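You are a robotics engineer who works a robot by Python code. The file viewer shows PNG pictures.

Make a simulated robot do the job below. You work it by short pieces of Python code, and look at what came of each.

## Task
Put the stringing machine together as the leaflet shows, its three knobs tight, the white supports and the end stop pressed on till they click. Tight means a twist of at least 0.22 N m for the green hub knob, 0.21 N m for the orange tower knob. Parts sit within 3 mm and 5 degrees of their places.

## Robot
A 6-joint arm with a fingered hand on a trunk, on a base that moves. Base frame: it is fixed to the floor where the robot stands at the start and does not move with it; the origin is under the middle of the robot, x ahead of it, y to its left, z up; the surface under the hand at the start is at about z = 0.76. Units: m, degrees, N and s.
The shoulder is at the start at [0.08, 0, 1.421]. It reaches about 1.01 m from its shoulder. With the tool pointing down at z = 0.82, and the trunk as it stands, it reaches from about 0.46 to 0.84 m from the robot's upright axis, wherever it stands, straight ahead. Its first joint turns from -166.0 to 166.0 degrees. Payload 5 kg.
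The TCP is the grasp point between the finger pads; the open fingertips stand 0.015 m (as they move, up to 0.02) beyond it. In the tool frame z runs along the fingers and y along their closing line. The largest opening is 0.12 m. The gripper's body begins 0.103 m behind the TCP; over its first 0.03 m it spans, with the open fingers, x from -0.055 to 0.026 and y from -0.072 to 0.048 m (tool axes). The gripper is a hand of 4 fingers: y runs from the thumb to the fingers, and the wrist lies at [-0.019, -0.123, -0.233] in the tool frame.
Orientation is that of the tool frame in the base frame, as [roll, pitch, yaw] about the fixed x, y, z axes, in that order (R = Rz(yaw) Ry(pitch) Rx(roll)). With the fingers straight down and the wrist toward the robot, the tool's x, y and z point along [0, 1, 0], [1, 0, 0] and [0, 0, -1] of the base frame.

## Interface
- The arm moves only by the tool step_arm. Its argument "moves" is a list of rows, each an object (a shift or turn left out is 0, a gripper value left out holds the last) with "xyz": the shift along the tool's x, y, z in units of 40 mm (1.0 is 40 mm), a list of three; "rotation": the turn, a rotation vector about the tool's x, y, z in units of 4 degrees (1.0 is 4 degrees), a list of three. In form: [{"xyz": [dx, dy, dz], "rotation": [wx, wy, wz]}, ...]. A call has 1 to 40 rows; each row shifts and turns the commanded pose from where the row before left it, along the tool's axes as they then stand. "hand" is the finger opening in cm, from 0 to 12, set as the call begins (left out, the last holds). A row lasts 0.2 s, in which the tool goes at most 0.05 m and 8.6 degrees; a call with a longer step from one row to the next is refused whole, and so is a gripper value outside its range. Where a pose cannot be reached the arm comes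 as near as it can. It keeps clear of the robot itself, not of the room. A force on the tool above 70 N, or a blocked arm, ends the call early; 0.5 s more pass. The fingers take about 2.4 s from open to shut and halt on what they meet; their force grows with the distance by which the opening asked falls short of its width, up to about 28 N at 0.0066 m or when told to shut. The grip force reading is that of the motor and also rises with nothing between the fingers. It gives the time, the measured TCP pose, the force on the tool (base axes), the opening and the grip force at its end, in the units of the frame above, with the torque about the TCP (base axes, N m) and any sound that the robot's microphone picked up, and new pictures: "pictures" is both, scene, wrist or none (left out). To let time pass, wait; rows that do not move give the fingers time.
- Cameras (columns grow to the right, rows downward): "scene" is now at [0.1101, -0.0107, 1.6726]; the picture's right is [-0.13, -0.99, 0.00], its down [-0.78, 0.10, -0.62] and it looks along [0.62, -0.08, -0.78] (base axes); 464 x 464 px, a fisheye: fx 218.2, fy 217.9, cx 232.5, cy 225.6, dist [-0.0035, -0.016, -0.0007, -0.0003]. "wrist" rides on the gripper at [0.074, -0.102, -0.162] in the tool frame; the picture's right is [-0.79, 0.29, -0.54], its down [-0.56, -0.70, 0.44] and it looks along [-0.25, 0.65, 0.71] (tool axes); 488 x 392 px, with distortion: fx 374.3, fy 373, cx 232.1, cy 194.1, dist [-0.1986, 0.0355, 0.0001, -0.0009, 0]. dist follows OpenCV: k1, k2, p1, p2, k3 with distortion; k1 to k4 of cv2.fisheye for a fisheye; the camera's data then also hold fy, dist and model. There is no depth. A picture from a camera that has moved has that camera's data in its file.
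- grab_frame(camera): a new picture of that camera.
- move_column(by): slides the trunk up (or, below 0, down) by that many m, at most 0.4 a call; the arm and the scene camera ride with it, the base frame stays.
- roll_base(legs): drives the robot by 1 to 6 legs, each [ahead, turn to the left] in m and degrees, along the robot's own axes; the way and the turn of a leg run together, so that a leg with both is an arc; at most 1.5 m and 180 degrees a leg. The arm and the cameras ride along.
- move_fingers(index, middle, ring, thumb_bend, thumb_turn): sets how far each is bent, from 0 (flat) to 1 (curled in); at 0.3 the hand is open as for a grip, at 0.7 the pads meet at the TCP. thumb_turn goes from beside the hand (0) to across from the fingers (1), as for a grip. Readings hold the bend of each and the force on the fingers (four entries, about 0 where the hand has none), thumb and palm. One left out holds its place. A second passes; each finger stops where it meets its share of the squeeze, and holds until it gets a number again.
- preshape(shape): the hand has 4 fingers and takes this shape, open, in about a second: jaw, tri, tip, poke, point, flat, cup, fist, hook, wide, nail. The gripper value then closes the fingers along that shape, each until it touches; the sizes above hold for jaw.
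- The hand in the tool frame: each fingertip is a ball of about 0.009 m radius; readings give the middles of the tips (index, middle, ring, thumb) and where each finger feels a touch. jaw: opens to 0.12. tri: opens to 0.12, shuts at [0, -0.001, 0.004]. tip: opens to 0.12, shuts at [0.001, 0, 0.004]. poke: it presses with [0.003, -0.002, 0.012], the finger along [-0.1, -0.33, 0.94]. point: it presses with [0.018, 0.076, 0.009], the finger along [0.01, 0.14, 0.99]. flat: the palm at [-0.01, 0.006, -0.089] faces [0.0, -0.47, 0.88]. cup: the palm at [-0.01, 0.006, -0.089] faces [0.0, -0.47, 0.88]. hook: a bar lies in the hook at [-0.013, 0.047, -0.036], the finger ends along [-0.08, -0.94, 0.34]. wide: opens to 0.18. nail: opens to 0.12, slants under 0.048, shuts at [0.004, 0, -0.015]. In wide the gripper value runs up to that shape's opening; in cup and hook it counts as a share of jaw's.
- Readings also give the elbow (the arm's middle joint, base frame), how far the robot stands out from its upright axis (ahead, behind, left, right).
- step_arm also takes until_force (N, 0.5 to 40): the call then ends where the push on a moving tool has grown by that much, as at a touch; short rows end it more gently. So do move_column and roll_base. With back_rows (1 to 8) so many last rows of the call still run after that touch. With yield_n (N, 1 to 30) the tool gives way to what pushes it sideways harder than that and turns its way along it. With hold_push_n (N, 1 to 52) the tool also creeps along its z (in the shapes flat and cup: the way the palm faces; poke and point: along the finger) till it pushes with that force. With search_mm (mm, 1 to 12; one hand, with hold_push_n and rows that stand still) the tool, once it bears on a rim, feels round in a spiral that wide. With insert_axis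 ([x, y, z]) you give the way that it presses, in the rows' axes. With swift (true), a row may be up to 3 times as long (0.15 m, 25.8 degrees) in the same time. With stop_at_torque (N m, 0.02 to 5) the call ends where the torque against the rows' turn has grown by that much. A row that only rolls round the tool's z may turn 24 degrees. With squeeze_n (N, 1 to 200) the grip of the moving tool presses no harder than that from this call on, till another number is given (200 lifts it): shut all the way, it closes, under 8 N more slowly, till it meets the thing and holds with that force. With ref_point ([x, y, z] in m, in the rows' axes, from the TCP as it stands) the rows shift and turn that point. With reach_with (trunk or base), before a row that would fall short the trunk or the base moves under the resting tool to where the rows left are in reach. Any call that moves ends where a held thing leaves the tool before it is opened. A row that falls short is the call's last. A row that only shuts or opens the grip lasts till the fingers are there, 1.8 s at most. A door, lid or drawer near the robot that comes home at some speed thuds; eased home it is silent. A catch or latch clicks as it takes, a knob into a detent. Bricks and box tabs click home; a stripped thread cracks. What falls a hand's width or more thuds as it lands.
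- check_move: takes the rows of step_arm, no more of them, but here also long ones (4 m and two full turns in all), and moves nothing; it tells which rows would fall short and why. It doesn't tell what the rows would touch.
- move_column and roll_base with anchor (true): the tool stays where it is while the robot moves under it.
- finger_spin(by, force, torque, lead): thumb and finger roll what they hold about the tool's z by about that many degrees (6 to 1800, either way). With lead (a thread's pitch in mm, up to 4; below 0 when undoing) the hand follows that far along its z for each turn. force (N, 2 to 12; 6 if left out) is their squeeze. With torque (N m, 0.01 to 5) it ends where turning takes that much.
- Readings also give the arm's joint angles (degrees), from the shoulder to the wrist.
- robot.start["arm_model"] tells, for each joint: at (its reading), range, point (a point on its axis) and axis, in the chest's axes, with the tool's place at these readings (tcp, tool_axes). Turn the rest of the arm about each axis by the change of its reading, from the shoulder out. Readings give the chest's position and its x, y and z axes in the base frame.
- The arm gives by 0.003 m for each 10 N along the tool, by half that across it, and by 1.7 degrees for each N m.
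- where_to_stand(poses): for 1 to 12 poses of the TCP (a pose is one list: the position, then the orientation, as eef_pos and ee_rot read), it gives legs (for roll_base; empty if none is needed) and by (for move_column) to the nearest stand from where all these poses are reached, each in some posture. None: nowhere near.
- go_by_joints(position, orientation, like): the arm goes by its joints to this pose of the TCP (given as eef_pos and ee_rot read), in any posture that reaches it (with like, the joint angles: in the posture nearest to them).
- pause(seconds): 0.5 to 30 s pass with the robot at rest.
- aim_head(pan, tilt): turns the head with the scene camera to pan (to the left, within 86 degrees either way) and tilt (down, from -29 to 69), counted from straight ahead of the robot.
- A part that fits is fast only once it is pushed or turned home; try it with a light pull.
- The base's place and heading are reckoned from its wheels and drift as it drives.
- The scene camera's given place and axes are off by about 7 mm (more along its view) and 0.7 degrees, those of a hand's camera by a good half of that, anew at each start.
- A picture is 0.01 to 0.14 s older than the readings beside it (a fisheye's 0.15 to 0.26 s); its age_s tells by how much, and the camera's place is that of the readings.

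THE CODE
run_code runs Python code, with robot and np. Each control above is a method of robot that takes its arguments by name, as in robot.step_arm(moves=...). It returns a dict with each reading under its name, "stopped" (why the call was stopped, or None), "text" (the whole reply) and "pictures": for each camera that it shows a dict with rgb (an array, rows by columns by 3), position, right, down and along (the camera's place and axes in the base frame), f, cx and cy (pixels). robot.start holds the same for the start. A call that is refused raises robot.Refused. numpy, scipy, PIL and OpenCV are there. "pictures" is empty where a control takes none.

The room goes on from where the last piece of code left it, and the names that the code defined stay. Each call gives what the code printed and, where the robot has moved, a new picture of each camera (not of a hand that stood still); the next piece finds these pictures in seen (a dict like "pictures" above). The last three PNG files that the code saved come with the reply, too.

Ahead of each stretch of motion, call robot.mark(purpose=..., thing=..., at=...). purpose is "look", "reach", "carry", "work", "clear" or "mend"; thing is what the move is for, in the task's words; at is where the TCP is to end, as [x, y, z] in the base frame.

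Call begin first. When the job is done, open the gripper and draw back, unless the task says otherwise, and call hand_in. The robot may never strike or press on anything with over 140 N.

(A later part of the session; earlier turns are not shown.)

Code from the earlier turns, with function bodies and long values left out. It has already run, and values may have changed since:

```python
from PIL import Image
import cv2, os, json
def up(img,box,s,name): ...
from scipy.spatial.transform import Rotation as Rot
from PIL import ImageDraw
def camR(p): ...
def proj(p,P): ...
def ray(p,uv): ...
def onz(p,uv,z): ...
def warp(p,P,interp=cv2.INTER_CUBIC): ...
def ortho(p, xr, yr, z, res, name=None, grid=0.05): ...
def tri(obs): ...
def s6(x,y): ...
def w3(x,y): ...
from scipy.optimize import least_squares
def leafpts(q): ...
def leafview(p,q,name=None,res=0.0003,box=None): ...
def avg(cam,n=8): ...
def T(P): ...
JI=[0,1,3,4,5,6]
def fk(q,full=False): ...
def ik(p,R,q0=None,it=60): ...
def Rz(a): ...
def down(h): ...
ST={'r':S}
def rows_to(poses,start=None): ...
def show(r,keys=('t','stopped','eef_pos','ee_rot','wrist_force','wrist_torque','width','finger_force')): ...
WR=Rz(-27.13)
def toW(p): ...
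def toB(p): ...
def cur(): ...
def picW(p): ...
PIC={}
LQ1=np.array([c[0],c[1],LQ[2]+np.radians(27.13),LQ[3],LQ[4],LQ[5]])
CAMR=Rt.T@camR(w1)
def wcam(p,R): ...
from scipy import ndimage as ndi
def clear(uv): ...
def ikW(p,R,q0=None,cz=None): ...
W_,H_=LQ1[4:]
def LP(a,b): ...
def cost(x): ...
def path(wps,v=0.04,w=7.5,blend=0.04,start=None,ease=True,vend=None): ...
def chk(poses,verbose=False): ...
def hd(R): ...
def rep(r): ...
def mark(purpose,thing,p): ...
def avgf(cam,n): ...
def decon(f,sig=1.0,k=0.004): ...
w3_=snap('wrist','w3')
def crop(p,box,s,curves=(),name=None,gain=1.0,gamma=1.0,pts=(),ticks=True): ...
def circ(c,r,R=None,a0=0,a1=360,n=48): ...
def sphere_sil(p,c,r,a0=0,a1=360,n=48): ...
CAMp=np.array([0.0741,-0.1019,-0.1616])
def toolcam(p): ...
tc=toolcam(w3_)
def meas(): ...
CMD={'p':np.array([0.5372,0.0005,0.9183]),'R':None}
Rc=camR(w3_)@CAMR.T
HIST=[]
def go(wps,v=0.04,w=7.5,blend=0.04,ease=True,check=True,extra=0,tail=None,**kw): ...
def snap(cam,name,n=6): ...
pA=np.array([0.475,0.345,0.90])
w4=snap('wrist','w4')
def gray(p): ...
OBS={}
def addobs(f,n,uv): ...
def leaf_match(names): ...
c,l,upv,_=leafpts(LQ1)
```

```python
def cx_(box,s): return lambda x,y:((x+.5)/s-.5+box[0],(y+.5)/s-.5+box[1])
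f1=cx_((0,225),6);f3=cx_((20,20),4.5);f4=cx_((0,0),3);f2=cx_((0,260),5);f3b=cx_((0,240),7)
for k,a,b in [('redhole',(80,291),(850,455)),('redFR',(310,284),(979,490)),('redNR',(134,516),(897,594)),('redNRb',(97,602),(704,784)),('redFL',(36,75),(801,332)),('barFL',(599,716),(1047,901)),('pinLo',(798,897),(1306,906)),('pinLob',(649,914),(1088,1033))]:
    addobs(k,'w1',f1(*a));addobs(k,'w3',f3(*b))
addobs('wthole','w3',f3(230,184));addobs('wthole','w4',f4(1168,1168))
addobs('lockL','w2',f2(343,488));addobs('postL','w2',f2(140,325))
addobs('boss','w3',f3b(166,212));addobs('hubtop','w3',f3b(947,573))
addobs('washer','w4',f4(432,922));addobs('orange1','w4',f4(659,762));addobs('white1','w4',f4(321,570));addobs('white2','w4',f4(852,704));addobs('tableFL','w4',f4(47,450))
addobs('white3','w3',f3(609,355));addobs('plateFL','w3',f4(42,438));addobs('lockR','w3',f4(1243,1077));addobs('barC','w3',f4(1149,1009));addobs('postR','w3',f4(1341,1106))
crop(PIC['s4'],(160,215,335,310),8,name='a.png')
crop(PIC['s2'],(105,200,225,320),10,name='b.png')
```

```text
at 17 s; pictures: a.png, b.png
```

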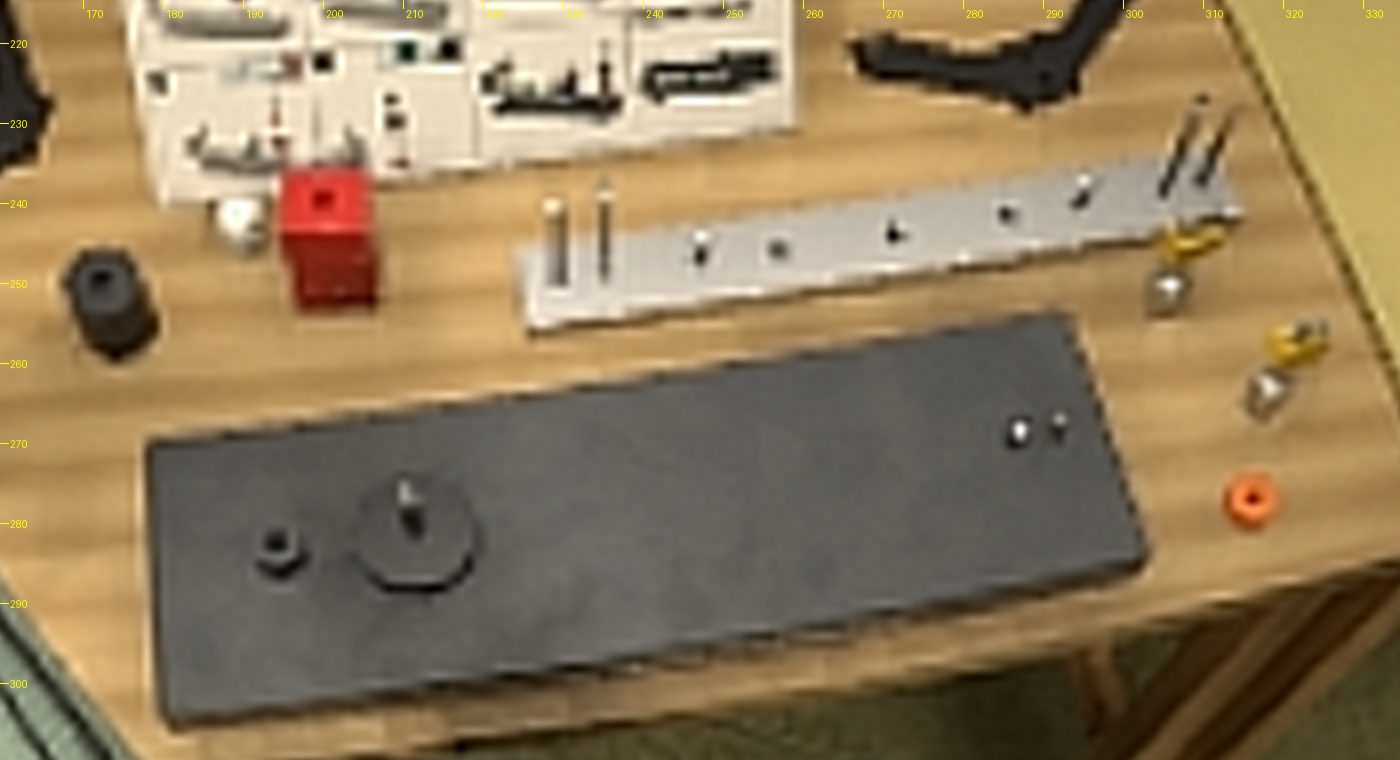

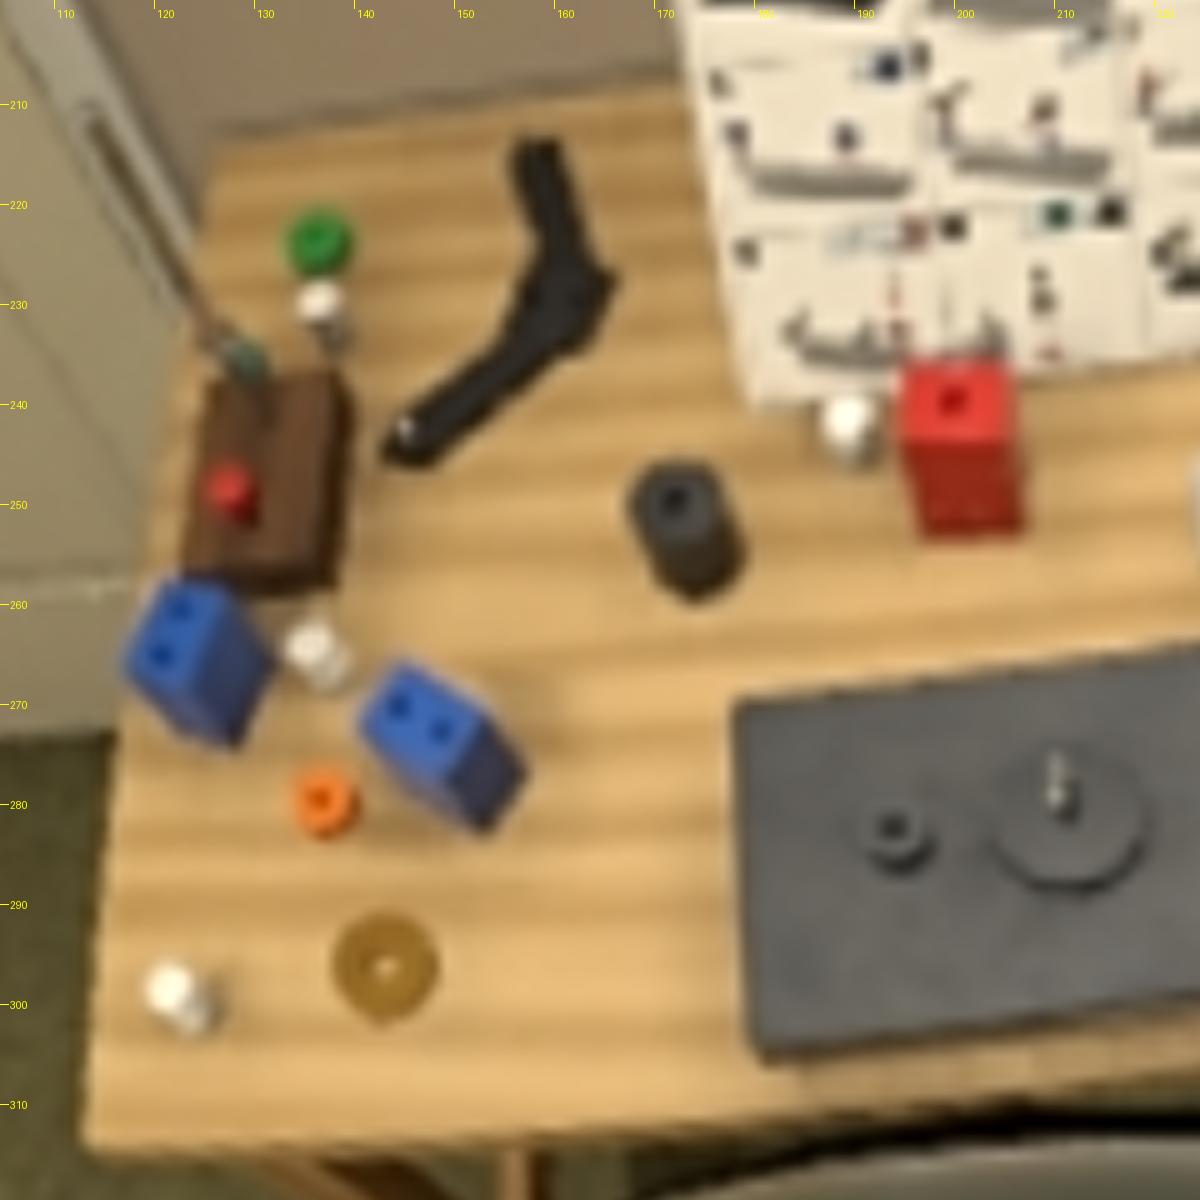

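```python
g4=cx_((160,215),8);g2=cx_((105,200),10)
for k,a in dict(redhole=(323,199),wthole=(101,277),boss=(277,541),white3=(238,214),pinLo=(553,205),lockL=(779,249),postL=(701,240),lockR=(1008,214),barC=(894,232),plateFL=(146,440),redNRb=(378,306),postR=(1083,183)).items(): addobs(k,'s4',g4(*a))
for k,a in dict(washer=(385,964),orange1=(321,799),white1=(171,986),white2=(310,645),tableFL=(80,1148)).items(): addobs(k,'s4',g2(*a))
TIPOBS=[('w3',0,(244.5,193.2)),('w3',1,(271.5,211.3)),('w4',0,f4(722,608)),('w4',1,f4(806,663))]
CAL={'dp':np.zeros(3),'dr':np.zeros(3),'sp':np.zeros(3),'sr':np.zeros(3)}
NOMp=np.array([0.0741,-0.1019,-0.1616]);NOMR=CAMR.copy()
def toolpose(p):
    """best raw estimate of the tool pose for a picture"""
    if 'tp' in p: return p['tp']
    if 'pos0' not in p: p['pos0']=p['position'].copy();p['R0']=camR(p).copy()
    Rc=p['R0']@NOMR.T;pc=p['pos0']-Rc@NOMp
    ps=[pc,p['tool'][0]];Rs=[Rc,p['tool'][1]]
    if 'cmd' in p and np.linalg.norm(p['F'])<4 and np.linalg.norm(p['cmd'][0]-pc)<0.004: ps.append(p['cmd'][0]);Rs.append(p['cmd'][1])
    p['tp']=(np.mean(ps,0),Rot.from_matrix(Rs).mean().as_matrix());return p['tp']
def setcam(p,pos,M):
    p['position']=pos;p['right'],p['down'],p['along']=M.T;return p
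def rv(r): return cv2.Rodrigues(np.asarray(r,float))[0]
def applycal(p,d=None,cal=None):
    cal=cal or CAL
    if d is None: d=p.get('d',np.zeros(6))
    if p['cam']=='wrist':
        t,R=toolpose(p);t=t+d[:3];R=rv(d[3:])@R
        return setcam(p,t+R@(NOMp+cal['dp']),R@rv(cal['dr'])@NOMR)
    if 'pos0' not in p: p['pos0']=p['position'].copy();p['R0']=camR(p).copy()
    return setcam(p,p['pos0']+cal['sp']+d[:3],rv(d[3:])@rv(cal['sr'])@p['R0'])
PTS={}
def BA(verbose=True,zfix={}):
    global CAMp,CAMR
    feats=[f for f in OBS if len(OBS[f])>1];names=sorted({n for f in feats for n in OBS[f]})
    for n in names: applycal(PIC[n])
    X0=np.array([tri([(PIC[n],uv) for n,uv in OBS[f].items()])[0] for f in feats])
    idx={n:[i for i,f in enumerate(feats) if n in OBS[f]] for n in names};uvs={n:np.array([OBS[feats[i]][n] for i in idx[n]]) for n in names}
    sig={n:np.array([0.4 if feats[i].startswith('leaf') else (0.3 if n[0]=='s' else 0.4) for i in idx[n]]) for n in names}
    x0=np.r_[CAL['dp'],CAL['dr'],CAL['sp'],CAL['sr'],np.concatenate([PIC[n].get('d',np.zeros(6)) for n in names]),X0.ravel()]
    def res(x,detail=False):
        cal=dict(dp=x[:3],dr=x[3:6],sp=x[6:9],sr=x[9:12]);X=x[12+6*len(names):].reshape(-1,3)
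        out=[x[:3]/0.003,x[3:6]/np.radians(0.3),x[6:9]/0.006,x[9:12]/np.radians(0.5)];det={}
        for i,n in enumerate(names):
            d=x[12+6*i:18+6*i];p=applycal(PIC[n],d,cal);e=proj(p,X[idx[n]])-uvs[n];det[n]=e
            e=e/sig[n][:,None];out+= [(e/(1+(e/3)**2)**.25).ravel(),d[:3]/0.0006,d[3:]/np.radians(0.1)]
        tc=setcam(dict(PIC['w1']),NOMp+cal['dp'],rv(cal['dr'])@NOMR)
        et=np.array([proj(tc,PIC[n]['tips'][k])-uv for n,k,uv in TIPOBS]);out.append(et.ravel()/1.5)
        for f,(z,s) in zfix.items(): out.append([(X[feats.index(f),2]-z)/s])
        if detail: return det,et
        return np.nan_to_num(np.concatenate(out))
    r=least_squares(res,x0,x_scale=0.001,max_nfev=15);x=r.x
    CAL.update(dp=x[:3],dr=x[3:6],sp=x[6:9],sr=x[9:12])
    for i,n in enumerate(names):PIC[n]['d']=x[12+6*i:18+6*i]
    det,et=res(x,True);X=x[12+6*len(names):].reshape(-1,3);PTS.update(zip(feats,X))
    C=np.sqrt(np.diag(np.linalg.inv(r.jac.T@r.jac)))
    CAMp=NOMp+CAL['dp'];CAMR=rv(CAL['dr'])@NOMR
    for p in PIC.values():applycal(p)
    print('wrist dp',(x[:3]*1e3).round(1),'+-',(C[:3]*1e3).round(1),'dr',np.degrees(x[3:6]).round(2),'+-',np.degrees(C[3:6]).round(2),'scene',(x[6:9]*1e3).round(1),np.degrees(x[9:12]).round(2),'tips',et.round(1).tolist())
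    if verbose:
        for n in names: print(n,(PIC[n]['d'][:3]*1e3).round(1),np.degrees(PIC[n]['d'][3:]).round(2),'rms %.2f'%np.sqrt((det[n]**2).mean()),[(feats[i],e.round(1).tolist()) for i,e in zip(idx[n],det[n]) if np.abs(e).max()>1])
        for i,f in enumerate(feats):
            if not f.startswith('leaf'): print(f,X[i].round(4),(C[12+6*len(names)+3*i:][:3]*1e3).round(1))
BA()
```

```text
wrist dp [ 3.1 -2.5  0.2] +- [1.1 1.7 1.7] dr [0.23 0.16 0.3 ] +- [0.19 0.14 0.16] scene [-0.1 -3.5  0.5] [-0.22 -0.01  0.17] tips [[0.3, -0.4], [-0.9, -0.8], [0.2, 1.1], [0.1, -0.1]]
s4 [-0. -0.  0.] [-0.01 -0.    0.01] rms 0.15 []
w1 [-0.6  0.4  0. ] [ 0.05  0.06 -0.03] rms 0.09 []
w2 [ 0.2 -0.4 -0.1] [-0.03 -0.02 -0.04] rms 0.03 []
w3 [0.5 0.1 0.1] [-0.02 -0.04  0.05] rms 0.09 []
w4 [-0.1 -0.1 -0.1] [ 0.    0.01 -0.02] rms 0.04 []
redhole [0.6994 0.0589 0.8486] [1.8 0.9 1.9]
redFR [0.719  0.0317 0.848 ] [1.8 0.9 1.9]
redNR [0.6759 0.0347 0.8482] [1.8 0.9 1.9]
redNRb [0.6765 0.0355 0.7598] [1.9 1.  2.2]
redFL [0.7241 0.0835 0.8459] [1.9 1.  1.9]
barFL [ 0.6992 -0.0499  0.7782] [1.9 1.  2.2]
pinLo [ 0.6722 -0.0734  0.8575] [1.7 0.9 1.9]
pinLob [ 0.6719 -0.073   0.7802] [1.9 1.  2.2]
wthole [0.6863 0.2013 0.8088] [3.2 1.  3.1]
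lockL [ 0.6766 -0.2103  0.78  ] [1.9 1.  4.4]
postL [ 0.6756 -0.1602  0.8016] [1.9 1.  3.9]
boss [0.4996 0.0978 0.8194] [3.4 1.4 9.7]
washer [0.4754 0.3521 0.7566] [3.6 1.6 7.4]
orange1 [0.5536 0.3844 0.7761] [5.1 2.2 7. ]
white1 [0.4584 0.4569 0.7722] [28.  36.4 73.3]
white2 [0.6286 0.3905 0.7922] [4.8 1.9 4.9]
tableFL [0.3871 0.5165 0.7404] [ 2.3  6.9 10.9]
white3 [0.7302 0.1172 0.7989] [6.3 1.4 6. ]
plateFL [0.5816 0.1741 0.7962] [ 6.3  3.7 10.8]
lockR [ 0.6841 -0.3626  0.7769] [3.1 3.4 3.5]
barC [ 0.6803 -0.2853  0.7791] [3.1 3.  3.5]
postR [ 0.6831 -0.4071  0.8042] [3.1 3.6 3.3]
at 17 s; pictures: none, as the robot has not moved
```

```python
def edges(p,uv,nr,rad=2.5,minm=4,sign=0):
    s=np.arange(-rad-1,rad+1.01,0.25);Pp=uv[:,None]+nr[:,None]*s[None,:,None]
    img=p['rgb'].astype(np.float32)
    v=np.stack([ndi.map_coordinates(img[...,k],[Pp[...,1],Pp[...,0]],order=3,mode='nearest',prefilter=False) for k in range(3)],-1)
    g=(v[:,4:]-v[:,:-4]);m=np.linalg.norm(g,axis=-1)/1.73;s=s[2:-2]
    if sign: m=m*(np.sign(g.sum(-1))==sign)
    i=np.argmax(m*np.exp(-.5*(s/(rad*1.2))**2),1);k=np.arange(len(i))
    for _ in range(3):
        i=np.clip(i,1,len(s)-2);i=i+np.where(m[k,i+1]>m[k,i],1,np.where(m[k,i-1]>m[k,i],-1,0))
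    ok=(i>0)&(i<len(s)-1);i=np.clip(i,1,len(s)-2)
    a,b,c_=m[k,i-1],m[k,i],m[k,i+1];den=a-2*b+c_
    off=s[i]+0.25*np.clip(np.where(den<-1e-9,(a-c_)/(2*den-1e-12),0),-1,1)
    H,Wd=img.shape[:2]
    ok&=(b>minm)&(uv[:,0]>2)&(uv[:,1]>2)&(uv[:,0]<Wd-3)&(uv[:,1]<H-3)
    return off,ok,b
def inpoly(uv,polys):
    o=np.zeros(len(uv),bool)
    for pl in polys: o|=np.array([cv2.pointPolygonTest(np.array(pl,np.float32),(float(u),float(v)),False)>=0 for u,v in uv])
    return o
def fit(model,x0,pics,prior=None,rads=(4,2.5,1.5,1.2),hide={},minm=4,quiet=False):
    """model(x,p)->list of 3D curves; prior: sigma for each x (about x0)"""
    x=np.array(x0,float);x0=x.copy();prior=np.ones(len(x))*0.05 if prior is None else np.array(prior,float)
    def pr(x,p): return [np.nan_to_num(proj(p,cv),nan=-999) for cv in model(x,p)]
    for rad in rads:
        data=[]
        for p in pics:
            cs=pr(x,p);uv=np.vstack(cs);t=np.vstack([np.gradient(c_,axis=0) for c_ in cs]);t/=np.linalg.norm(t,axis=1,keepdims=True)+1e-12
            nr=np.c_[t[:,1],-t[:,0]];off,ok,m=edges(p,uv,nr,rad,minm)
            ok&=~inpoly(uv,hide.get(p.get('name'),[]))
            data.append((uv+nr*off[:,None],nr,ok,np.sqrt(np.minimum(m,25)/25)))
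        def res(x):
            o=[(((np.vstack(pr(x,p))-q)*nr).sum(1)*w)[ok]/0.3 for p,(q,nr,ok,w) in zip(pics,data)]
            e=np.concatenate(o);return np.r_[np.sign(e)*np.sqrt(2*np.log1p(e*e/2)),(x-x0)/prior]
        r=least_squares(res,x,x_scale=np.minimum(prior,0.001),max_nfev=25);x=r.x
    e=r.fun[:-len(x)];sd=np.sqrt(np.diag(np.linalg.inv(r.jac.T@r.jac)))
    if not quiet: print('fit',x.round(4).tolist(),'sd(e-3)',(sd*1e3).round(2).tolist(),'n',len(e),'med px %.2f'%(np.median(np.abs(e))*.3))
    return x
def azim(p,c): d=p['position']-np.array([c[0],c[1],0]);return np.degrees(np.arctan2(d[1],d[0]))
def near(p,c,r,half=75,n=20): a=azim(p,c);return circ(c,r,None,a-half,a+half,n)
def far(p,c,r,half=90,n=24): a=azim(p,c)+180;return circ(c,r,None,a-half,a+half,n)
def seg(a,b,n=12,e=0.08): return np.asarray(a)+np.linspace(e,1-e,n)[:,None]*(np.asarray(b)-np.asarray(a))
def sides(p,c,r,z0,z1,n=8):
    a=azim(p,c);D=np.hypot(*(p['position'][:2]-c[:2]));h=np.degrees(np.arccos(min(r/D,1)))
    return [seg([c[0]+r*np.cos(t),c[1]+r*np.sin(t),z0],[c[0]+r*np.cos(t),c[1]+r*np.sin(t),z1],n) for t in np.radians([a-h,a+h])]
def box_of(p,curves,m=12):
    uv=np.vstack([proj(p,c_) for c_ in curves]);lo=np.nanmin(uv,0)-m;hi=np.nanmax(uv,0)+m;return (max(lo[0],0),max(lo[1],0),min(hi[0],488),min(hi[1],392))
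def view(p,curves,name='a.png',m=14,size=900,both=True,**kw):
    b=box_of(p,curves,m);s=min(14,size/max(b[2]-b[0],b[3]-b[1]))
    I=crop(p,b,s,curves,**kw)
    if both:
        J=crop(p,b,s,**{k:v for k,v in kw.items() if k!='pts'});K=Image.new('RGB',(I.width*2,I.height));K.paste(J,(0,0));K.paste(I,(I.width,0));I=K
    I.save(name)
ZT=0.7595
def m_washer(x,p):
    c_=np.array([x[0],x[1],ZT+x[2]]);return [circ(c_,x[3]),circ(c_,x[4],n=20),near(p,[x[0],x[1],ZT],x[3],50),far(p,[x[0],x[1],ZT],x[4],50,8)]
c0=onz(w4,f4(430,923),ZT+0.008)
xw=fit(m_washer,[c0[0],c0[1],0.008,0.025,0.0058],[w4],rads=(2,1.2,1,1));view(w4,m_washer(xw,w4),size=700)
```

```text
fit [0.4713, 0.3508, 0.0069, 0.0258, 0.0063] sd(e-3) [0.09, 0.06, 0.26, 0.06, 0.07] n 94 med px 0.08
at 17 s; pictures: a.png
```

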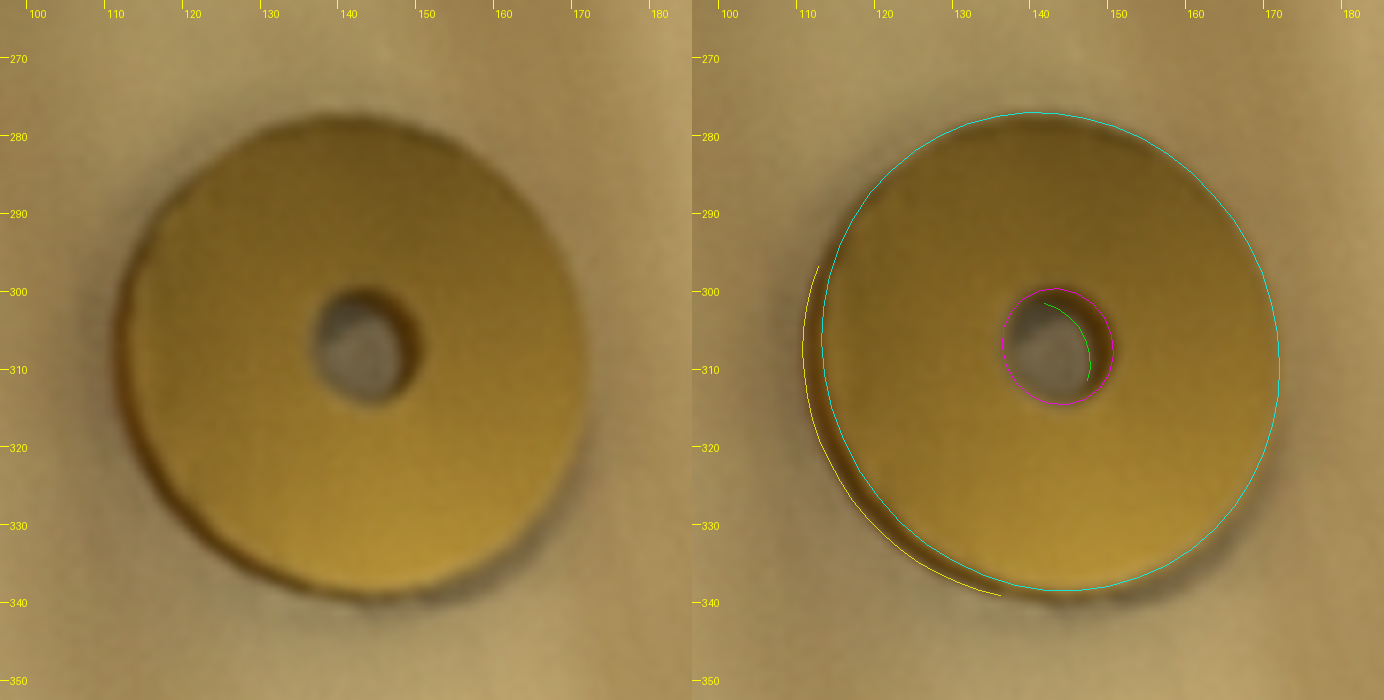

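```python
print(ST['r']['fingertips'])
def tilt(h,ax=0,ay=0): return down(h)@Rot.from_euler('xy',[ax,ay],degrees=True).as_matrix()
Rw=tilt(50,-2.3)
tips=np.array(ST['r']['fingertips'])[[0,1,3]]
print((tips@Rw.T)[:,2])
mid=np.array([0,0.0003,0.0035])
pG=np.array([xw[0],xw[1],ZT+0.009])-Rw@mid
mark('reach','washer',pG)
go([(pG+[0,0,0.05],Rw),(pG+[0,0,0.006],Rw)],v=0.025,hand=6.4)
print(ST['r']['fingertips'])
w5=snap('wrist','w5')
xw5=fit(m_washer,xw,[w5],hide={'w5':[[(200,392),(205,318),(262,290),(330,200),(400,392)]]})
view(w5,m_washer(xw5,w5)+[sphere_sil(w5,toolpose(w5)[0]+toolpose(w5)[1]@t,0.009) for t in w5['tips'][[0,1,3]]],size=700)
```

```text
[[0.0107, 0.0445, 0.0053], [-0.011, 0.0452, 0.0042], [-0.0329, -0.0079, -0.065], [0.0004, -0.0471, 0.0029]]
[-0.00350987 -0.00238266 -0.00478787]
t=19.4 p [0.4707, 0.3506, 0.7797] h 50.0 tilt [1.7, -1.6] F [0.0, 0.1, 0.1] M [0.0, -0.02, -0.02] w 0.0638 ff [0.1, 0.0, 0.0, 0.0, 0.1, 0.0] cz 1.4214  {"joints allow a turn about the tool's z of": [170.0, -140.0]}
   read-cmd mm [-0.3, 0.1, 1.7] deg [-0.06, -0.08, 0.03]
[[0.0111, 0.0417, 0.0049], [-0.0112, 0.0409, 0.0045], [-0.0329, -0.0079, -0.065], [0.0002, -0.0416, 0.0026]]
fit [0.4766, 0.3516, 0.0002, 0.0286, 0.0038] sd(e-3) [0.1, 0.08, 0.15, 0.08, 0.08] n 72 med px 0.31
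at 19 s; pictures: scene, wrist, a.png
```

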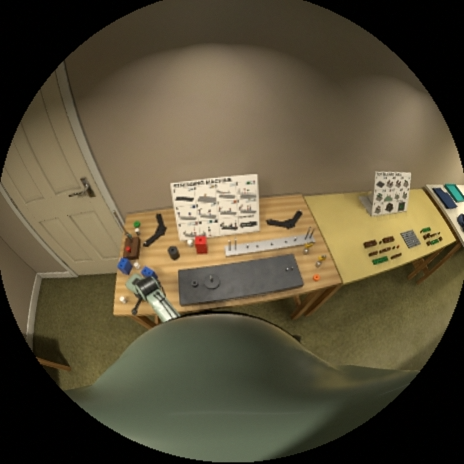

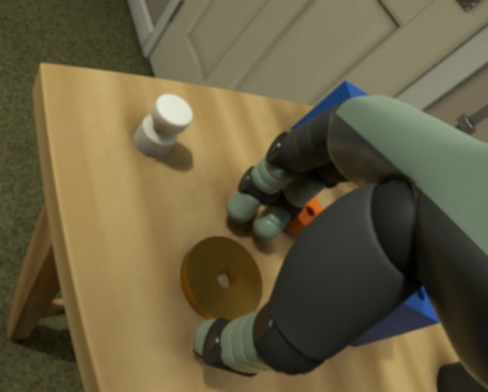

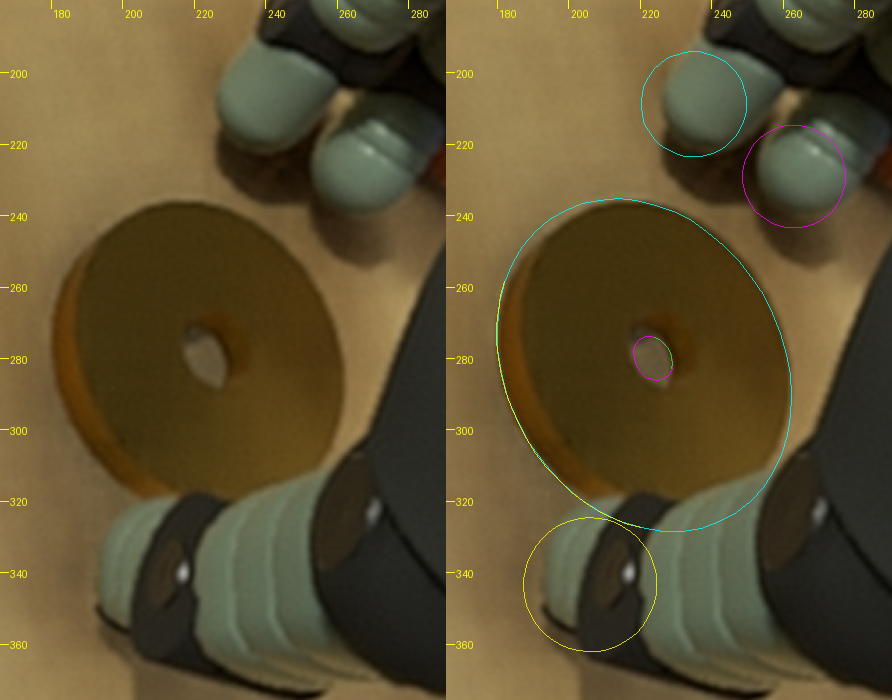

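```python
_snap=snap
def snap(cam,name,n=6): return applycal(_snap(cam,name,n))
applycal(w5)
HW={'w5':[[(200,392),(200,317),(262,305),(330,200),(400,392)]]}
xw5=fit(m_washer,xw,[w5],hide=HW,prior=[.01,.01,.002,.002,.0005],minm=2.5)
def tipsW(p): t,R=toolpose(p);return t+p['tips']@R.T
view(w5,m_washer(xw5,w5)+[sphere_sil(w5,t,0.009) for t in tipsW(w5)[[0,1,3]]],size=700,gamma=0.8)
crop(w5,(20,40,220,180),6,name='b.png')
```

```text
fit [0.4693, 0.35, 0.0077, 0.0254, 0.0065] sd(e-3) [0.1, 0.06, 0.17, 0.07, 0.09] n 74 med px 0.08
at 19 s; pictures: a.png, b.png
```

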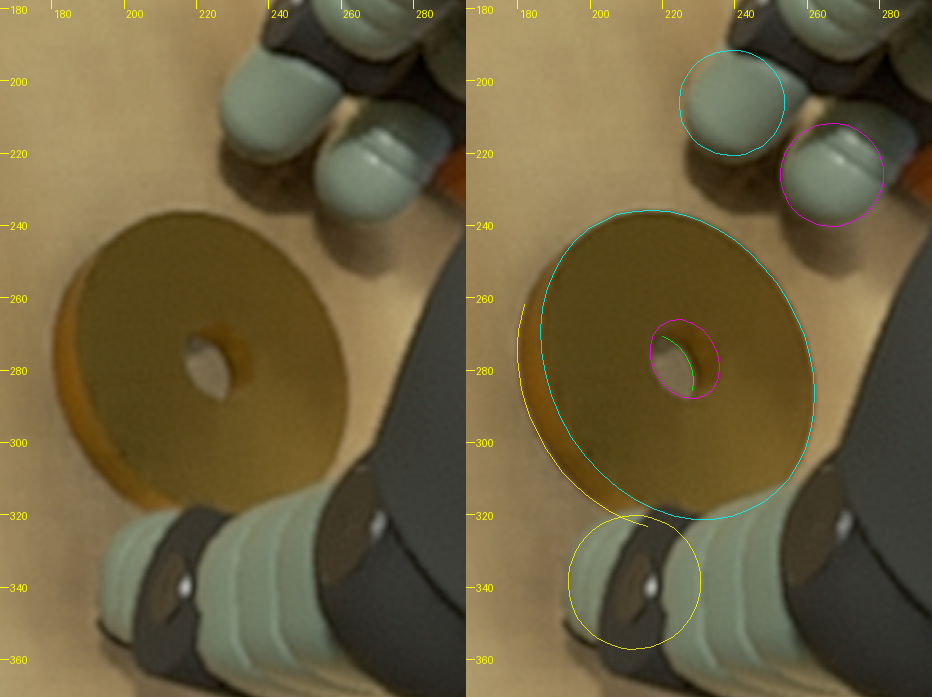

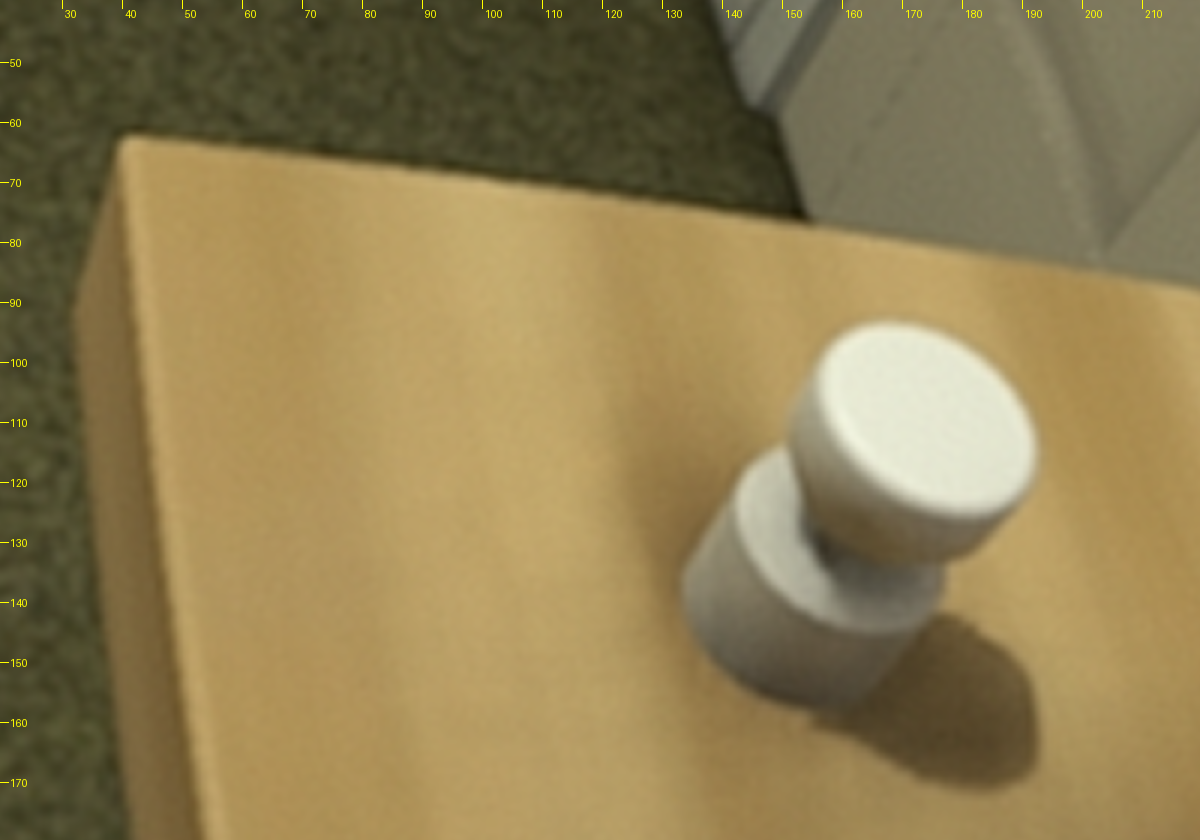

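```python
p=CMD['p'].copy()
r=go([(p+[0,0,-0.016],Rw)],v=0.002,ease=False,until_force=2.5)
print(r['text'])
t,R=cur();print((t+np.array(r['fingertips'])@R.T)[:,2]-0.009)
```

```text
t=20.6 p [0.4712, 0.3502, 0.7769] h 50.0 tilt [1.6, -1.5] F [-0.6, 1.2, 1.4] M [-0.02, 0.04, -0.01] w 0.0643 ff [0.0, 0.0, 0.0, 0.0, 0.4, 0.1] cz 1.4214 STOP:stopped in row 4: the force on the tool changed by as much as was asked; the commanded pose now lies on the row's line, as far along as the tool got {'touch': [None, None, None, [0.0038, -0.0474, 0.015]], "joints allow a turn about the tool's z of": [170.0, -130.0], 'stopped in row 4': "the force on the tool changed by as much as was asked; the commanded pose now lies on the row's line, as far along as the tool got"}
t: 20.6
eef_pos: [0.8809, 0.4165, 0.7769]
ee_rot: [177.8, 0.1, 112.9]
wrist_force: [0.0, 1.3, 1.4]
wrist_torque: [0.0, 0.04, -0.01]
width: 0.0643
finger_force: 0.0
shape: tri
bend: [0.48, 0.48, 0.95, 0.49, 1.0]
finger forces: [0.0, 0.0, 0.0, 0.0, 0.4, 0.1]
fingertips: [[0.0111, 0.0417, 0.0049], [-0.0112, 0.0409, 0.0045], [-0.0329, -0.0079, -0.065], [0.0002, -0.0416, 0.0026]]
touch: [-, -, -, [0.0038, -0.0474, 0.015]]
joint angles: [-36.4, 2.6, 0.0, 92.0, 10.4, -56.7, -16.4]
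elbow: [0.4299, 0.2925, 1.0173]
joints allow a turn about the tool's z of: [170.0, -130.0]
trunk travel left (down, up): [-0.7, 0.14]
robot x, y, heading: [0.3031, 0.3177, -27.1]
stands out: [0.539, 0.296, 0.416, 0.338]
chest position: [0.3015, 0.3196, 1.4214]
chest axes: [[0.8904, -0.4553, 0.0001], [0.4553, 0.8904, 0.0], [-0.0001, 0.0001, 1.0]]
head pan, tilt: [-7.6, 51.5]
stopped in row 4: the force on the tool changed by as much as was asked; the commanded pose now lies on the row's line, as far along as the tool got
[0.76458502 0.76499293 0.83260615 0.76370464]
at 21 s; pictures: scene, wrist
```

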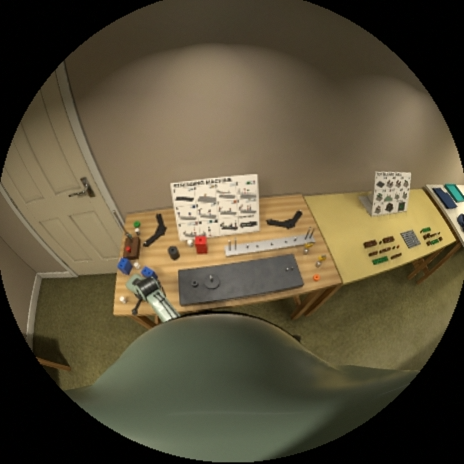

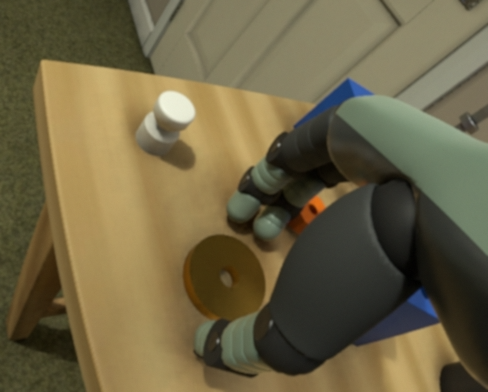

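```python
ZT=0.760
Rw=tilt(50,0.7)
go([([0.4703,0.3503,0.7747],Rw)],v=0.005,w=2,ease=False)
r=rep(robot.step_arm(moves=[{'xyz':[0,0,0]}]*6,hand=0,squeeze_n=10,hold_push_n=2))
CMD['p'],CMD['R']=cur()
print(r['fingertips'],r['finger_force'])
w6=snap('wrist','w6')
crop(w6,(160,180,300,380),5,name='a.png',gamma=0.8)
```

```text
t=21.4 p [0.4705, 0.3508, 0.7752] h 50.0 tilt [-0.4, 0.5] F [1.1, 0.3, 2.2] M [0.08, -0.06, 0.01] w 0.0646 ff [0.8, 1.6, 0.0, 0.1, 0.1, 0.0] cz 1.4215  {'touch': [[0.0165, 0.0447, 0.0145], [-0.0167, 0.0402, 0.0156], None, None], "joints allow a turn about the tool's z of": [150.0, -120.0]}
   read-cmd mm [0.2, 0.5, 0.5] deg [0.14, 0.01, 0.03]
t=23.5 p [0.4713, 0.3499, 0.7763] h 50.0 tilt [-0.3, 0.5] F [-0.7, -0.1, 0.5] M [-0.01, 0.02, -0.02] w 0.0423 ff [1.9, 2.0, 0.1, 0.1, 4.6, 0.0] cz 1.4214  {'mean force': [-0.33, -0.5, 1.93], 'touch': [[0.0087, 0.0232, 0.0077], [-0.0071, 0.0223, 0.0072], None, [-0.0003, -0.0266, 0.008]], "joints allow a turn about the tool's z of": [150.0, -120.0]}
[[0.012, 0.0292, 0.0049], [-0.0102, 0.0279, 0.0052], [-0.0332, -0.0072, -0.0719], [-0.0004, -0.0327, 0.0037]] 5.0
at 24 s; pictures: scene, wrist, a.png
```

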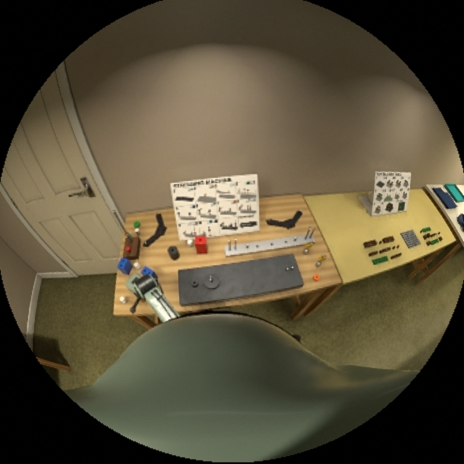

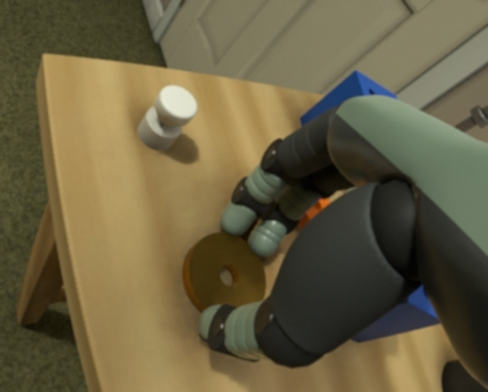

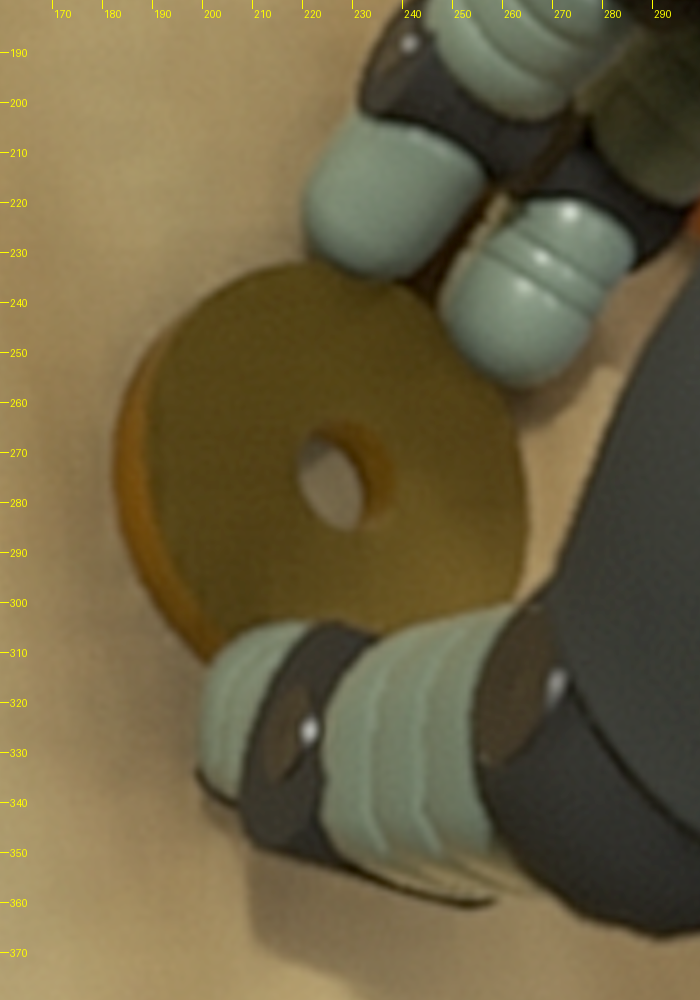

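```python
mark('carry','washer',[0.5,0.025,0.83])
r=go([(CMD['p']+[0,0,0.012],None)],v=0.004,ease=False,extra=2)
print(r['fingertips'],r['finger_force'])
w7=snap('wrist','w7')
crop(w7,(160,180,300,380),5,name='a.png',gamma=0.8)
```

```text
t=24.7 p [0.4729, 0.3514, 0.7838] h 50.0 tilt [-0.3, 0.5] F [0.5, 0.7, -0.6] M [-0.02, 0.01, -0.02] w 0.0261 ff [0.0, 0.0, 0.1, 0.1, 0.0, 0.0] cz 1.4214 STOP:stopped in row 4: the held thing left the tool; the commanded pose is now the measured one {"joints allow a turn about the tool's z of": [160.0, -120.0], 'stopped in row 4': 'the held thing left the tool; the commanded pose is now the measured one'}
[[0.0107, 0.0179, 0.0029], [-0.0117, 0.0172, 0.0031], [-0.0328, -0.0066, -0.0757], [0.0014, -0.0157, 0.0009]] 10.0
at 25 s; pictures: scene, wrist, a.png
```

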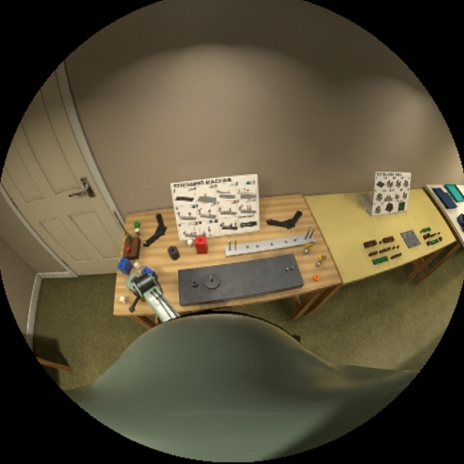

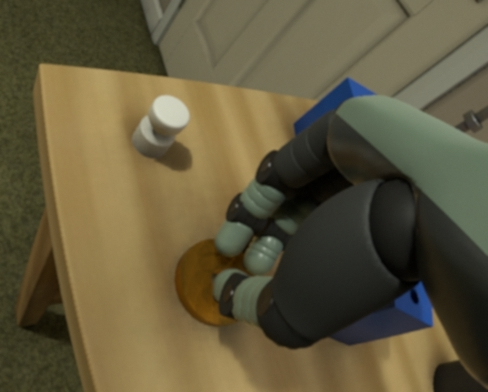

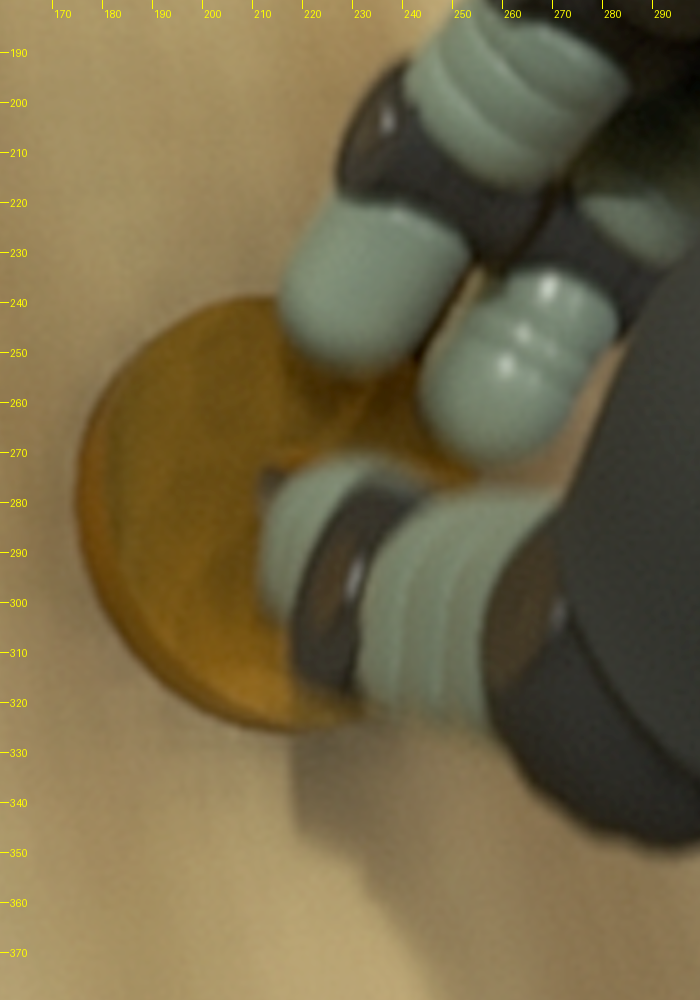

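```python
mark('mend','washer',[0.470,0.350,0.762])
go([([0.4703,0.3503,0.795],down(50))],v=0.01,ease=False,hand=6,squeeze_n=5)
r=rep(robot.preshape(shape='nail'));print(r['fingertips'])
r=go([([0.4703,0.3503,0.785],down(50))],v=0.002,ease=False,hand=4.8,extra=4);print(r['fingertips'],r['bend'])
w8=snap('wrist','w8')
def tipc(p,ks=(0,1,3),r=0.0078): return [sphere_sil(p,t,r) for t in tipsW(p)[list(ks)]]
crop(w8,(150,130,330,380),4.5,tipc(w8,(0,3)),name='a.png',gamma=0.8)
```

```text
t=26.1 p [0.4685, 0.3487, 0.7956] h 50.1 tilt [-0.3, -0.1] F [-0.9, 0.6, 0.3] M [-0.0, 0.04, -0.03] w 0.0529 ff [0.0, 0.1, 0.1, 0.0, 0.0, 0.0] cz 1.4214  {"joints allow a turn about the tool's z of": [170.0, -140.0]}
   read-cmd mm [-1.8, -1.6, 0.6] deg [-0.35, -0.1, 0.13]
t=27.0 p [0.4685, 0.3487, 0.7954] h 50.1 tilt [-0.3, -0.0] F [-0.3, -1.1, 0.3] M [-0.01, -0.0, 0.01] w 0.1141 ff [0.0, 0.0, 0.0, 0.1, 0.0, 0.0] cz 1.4214  
[[0.0009, 0.0673, 0.0037], [-0.0124, -0.0044, -0.0504], [-0.0328, -0.0081, -0.0658], [-0.0006, -0.0681, 0.0027]]
t=29.2 p [0.469, 0.3496, 0.7853] h 50.0 tilt [-0.0, 0.0] F [-1.0, -0.6, 0.1] M [0.02, -0.04, -0.03] w 0.0484 ff [0.0, 0.0, 0.0, 0.1, 0.0, 0.1] cz 1.4214  {'mean force': [0.01, -0.03, 0.11], "joints allow a turn about the tool's z of": [160.0, -130.0]}
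   read-cmd mm [-1.3, -0.7, 0.3] deg [-0.0, 0.0, 0.03]
[[0.0023, 0.0334, -0.0157], [-0.0124, -0.0034, -0.0561], [-0.0328, -0.0081, -0.0658], [0.0029, -0.0338, -0.0163]] [0.63, 0.93, 0.95, 0.43, 1.0]
at 29 s; pictures: scene, wrist, a.png
```

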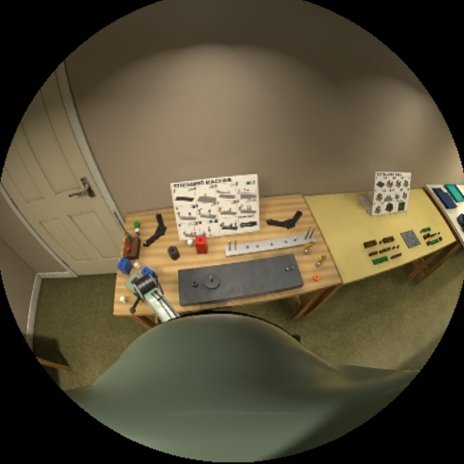

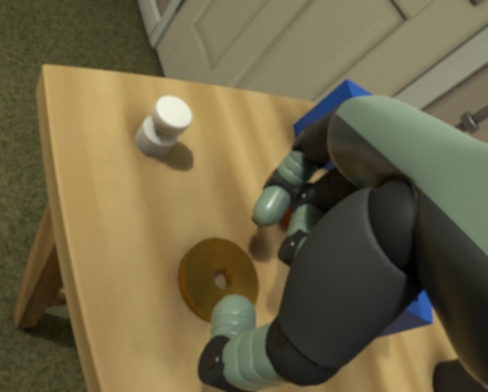

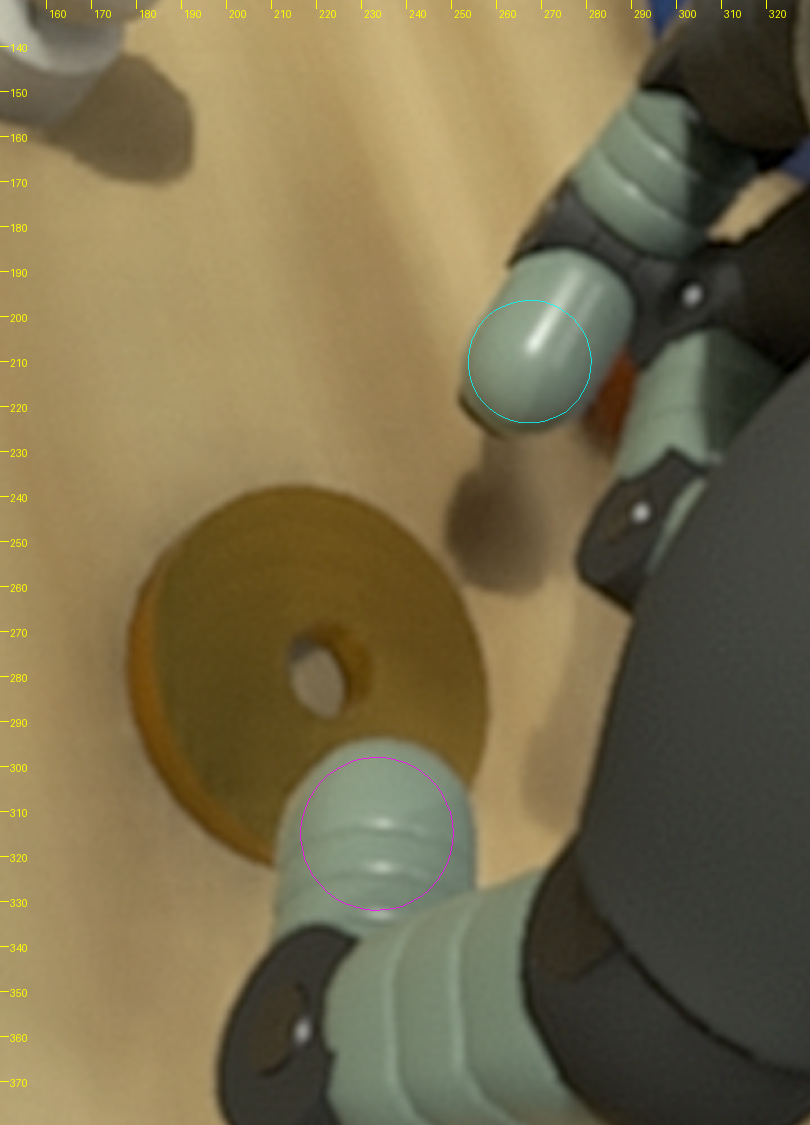

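```python
xw8=fit(m_washer,xw5,[w8],hide={'w8':[[(205,392),(208,310),(222,290),(250,292),(262,320),(400,392)]]},prior=[.01,.01,.002,.002,.0005],minm=2.5)
t8,R8=toolpose(w8);print('washer in tool',R8.T@(np.r_[xw8[:2],ZT]-t8))
off=np.r_[xw8[:2],0]-(t8+R8@[0.0026,-0.0005,0]);off[2]=0;print(off)
r=go([(CMD['p']+off+[0,0,-0.005],down(50))],v=0.002,ease=False,hand=5.3,extra=3);print(r['fingertips'],r['bend'])
w9=snap('wrist','w9')
crop(w9,(150,130,330,380),4.5,tipc(w9,(0,3)),name='a.png',gamma=0.8)
```

```text
fit [0.4697, 0.3493, 0.0076, 0.0255, 0.0065] sd(e-3) [0.1, 0.05, 0.19, 0.07, 0.08] n 81 med px 0.10
washer in tool [-0.00060311 -0.00020711  0.02524804]
[ 0.00263451 -0.00182111  0.        ]
t=30.5 p [0.4734, 0.3474, 0.7791] h 50.0 tilt [-0.0, 0.0] F [1.7, -0.8, 0.9] M [-0.0, 0.01, -0.03] w 0.0522 ff [0.0, 0.0, 0.0, 0.1, 0.0, 0.0] cz 1.4214  {'mean force': [-0.02, -0.09, -0.01], "joints allow a turn about the tool's z of": [160.0, -130.0]}
   read-cmd mm [0.8, -0.9, -1.0] deg [-0.0, 0.0, 0.03]
[[0.0012, 0.0361, -0.0114], [-0.0124, -0.0034, -0.0561], [-0.0328, -0.0081, -0.0658], [0.0018, -0.0364, -0.0134]] [0.59, 0.93, 0.95, 0.41, 1.0]
at 31 s; pictures: scene, wrist, a.png
```

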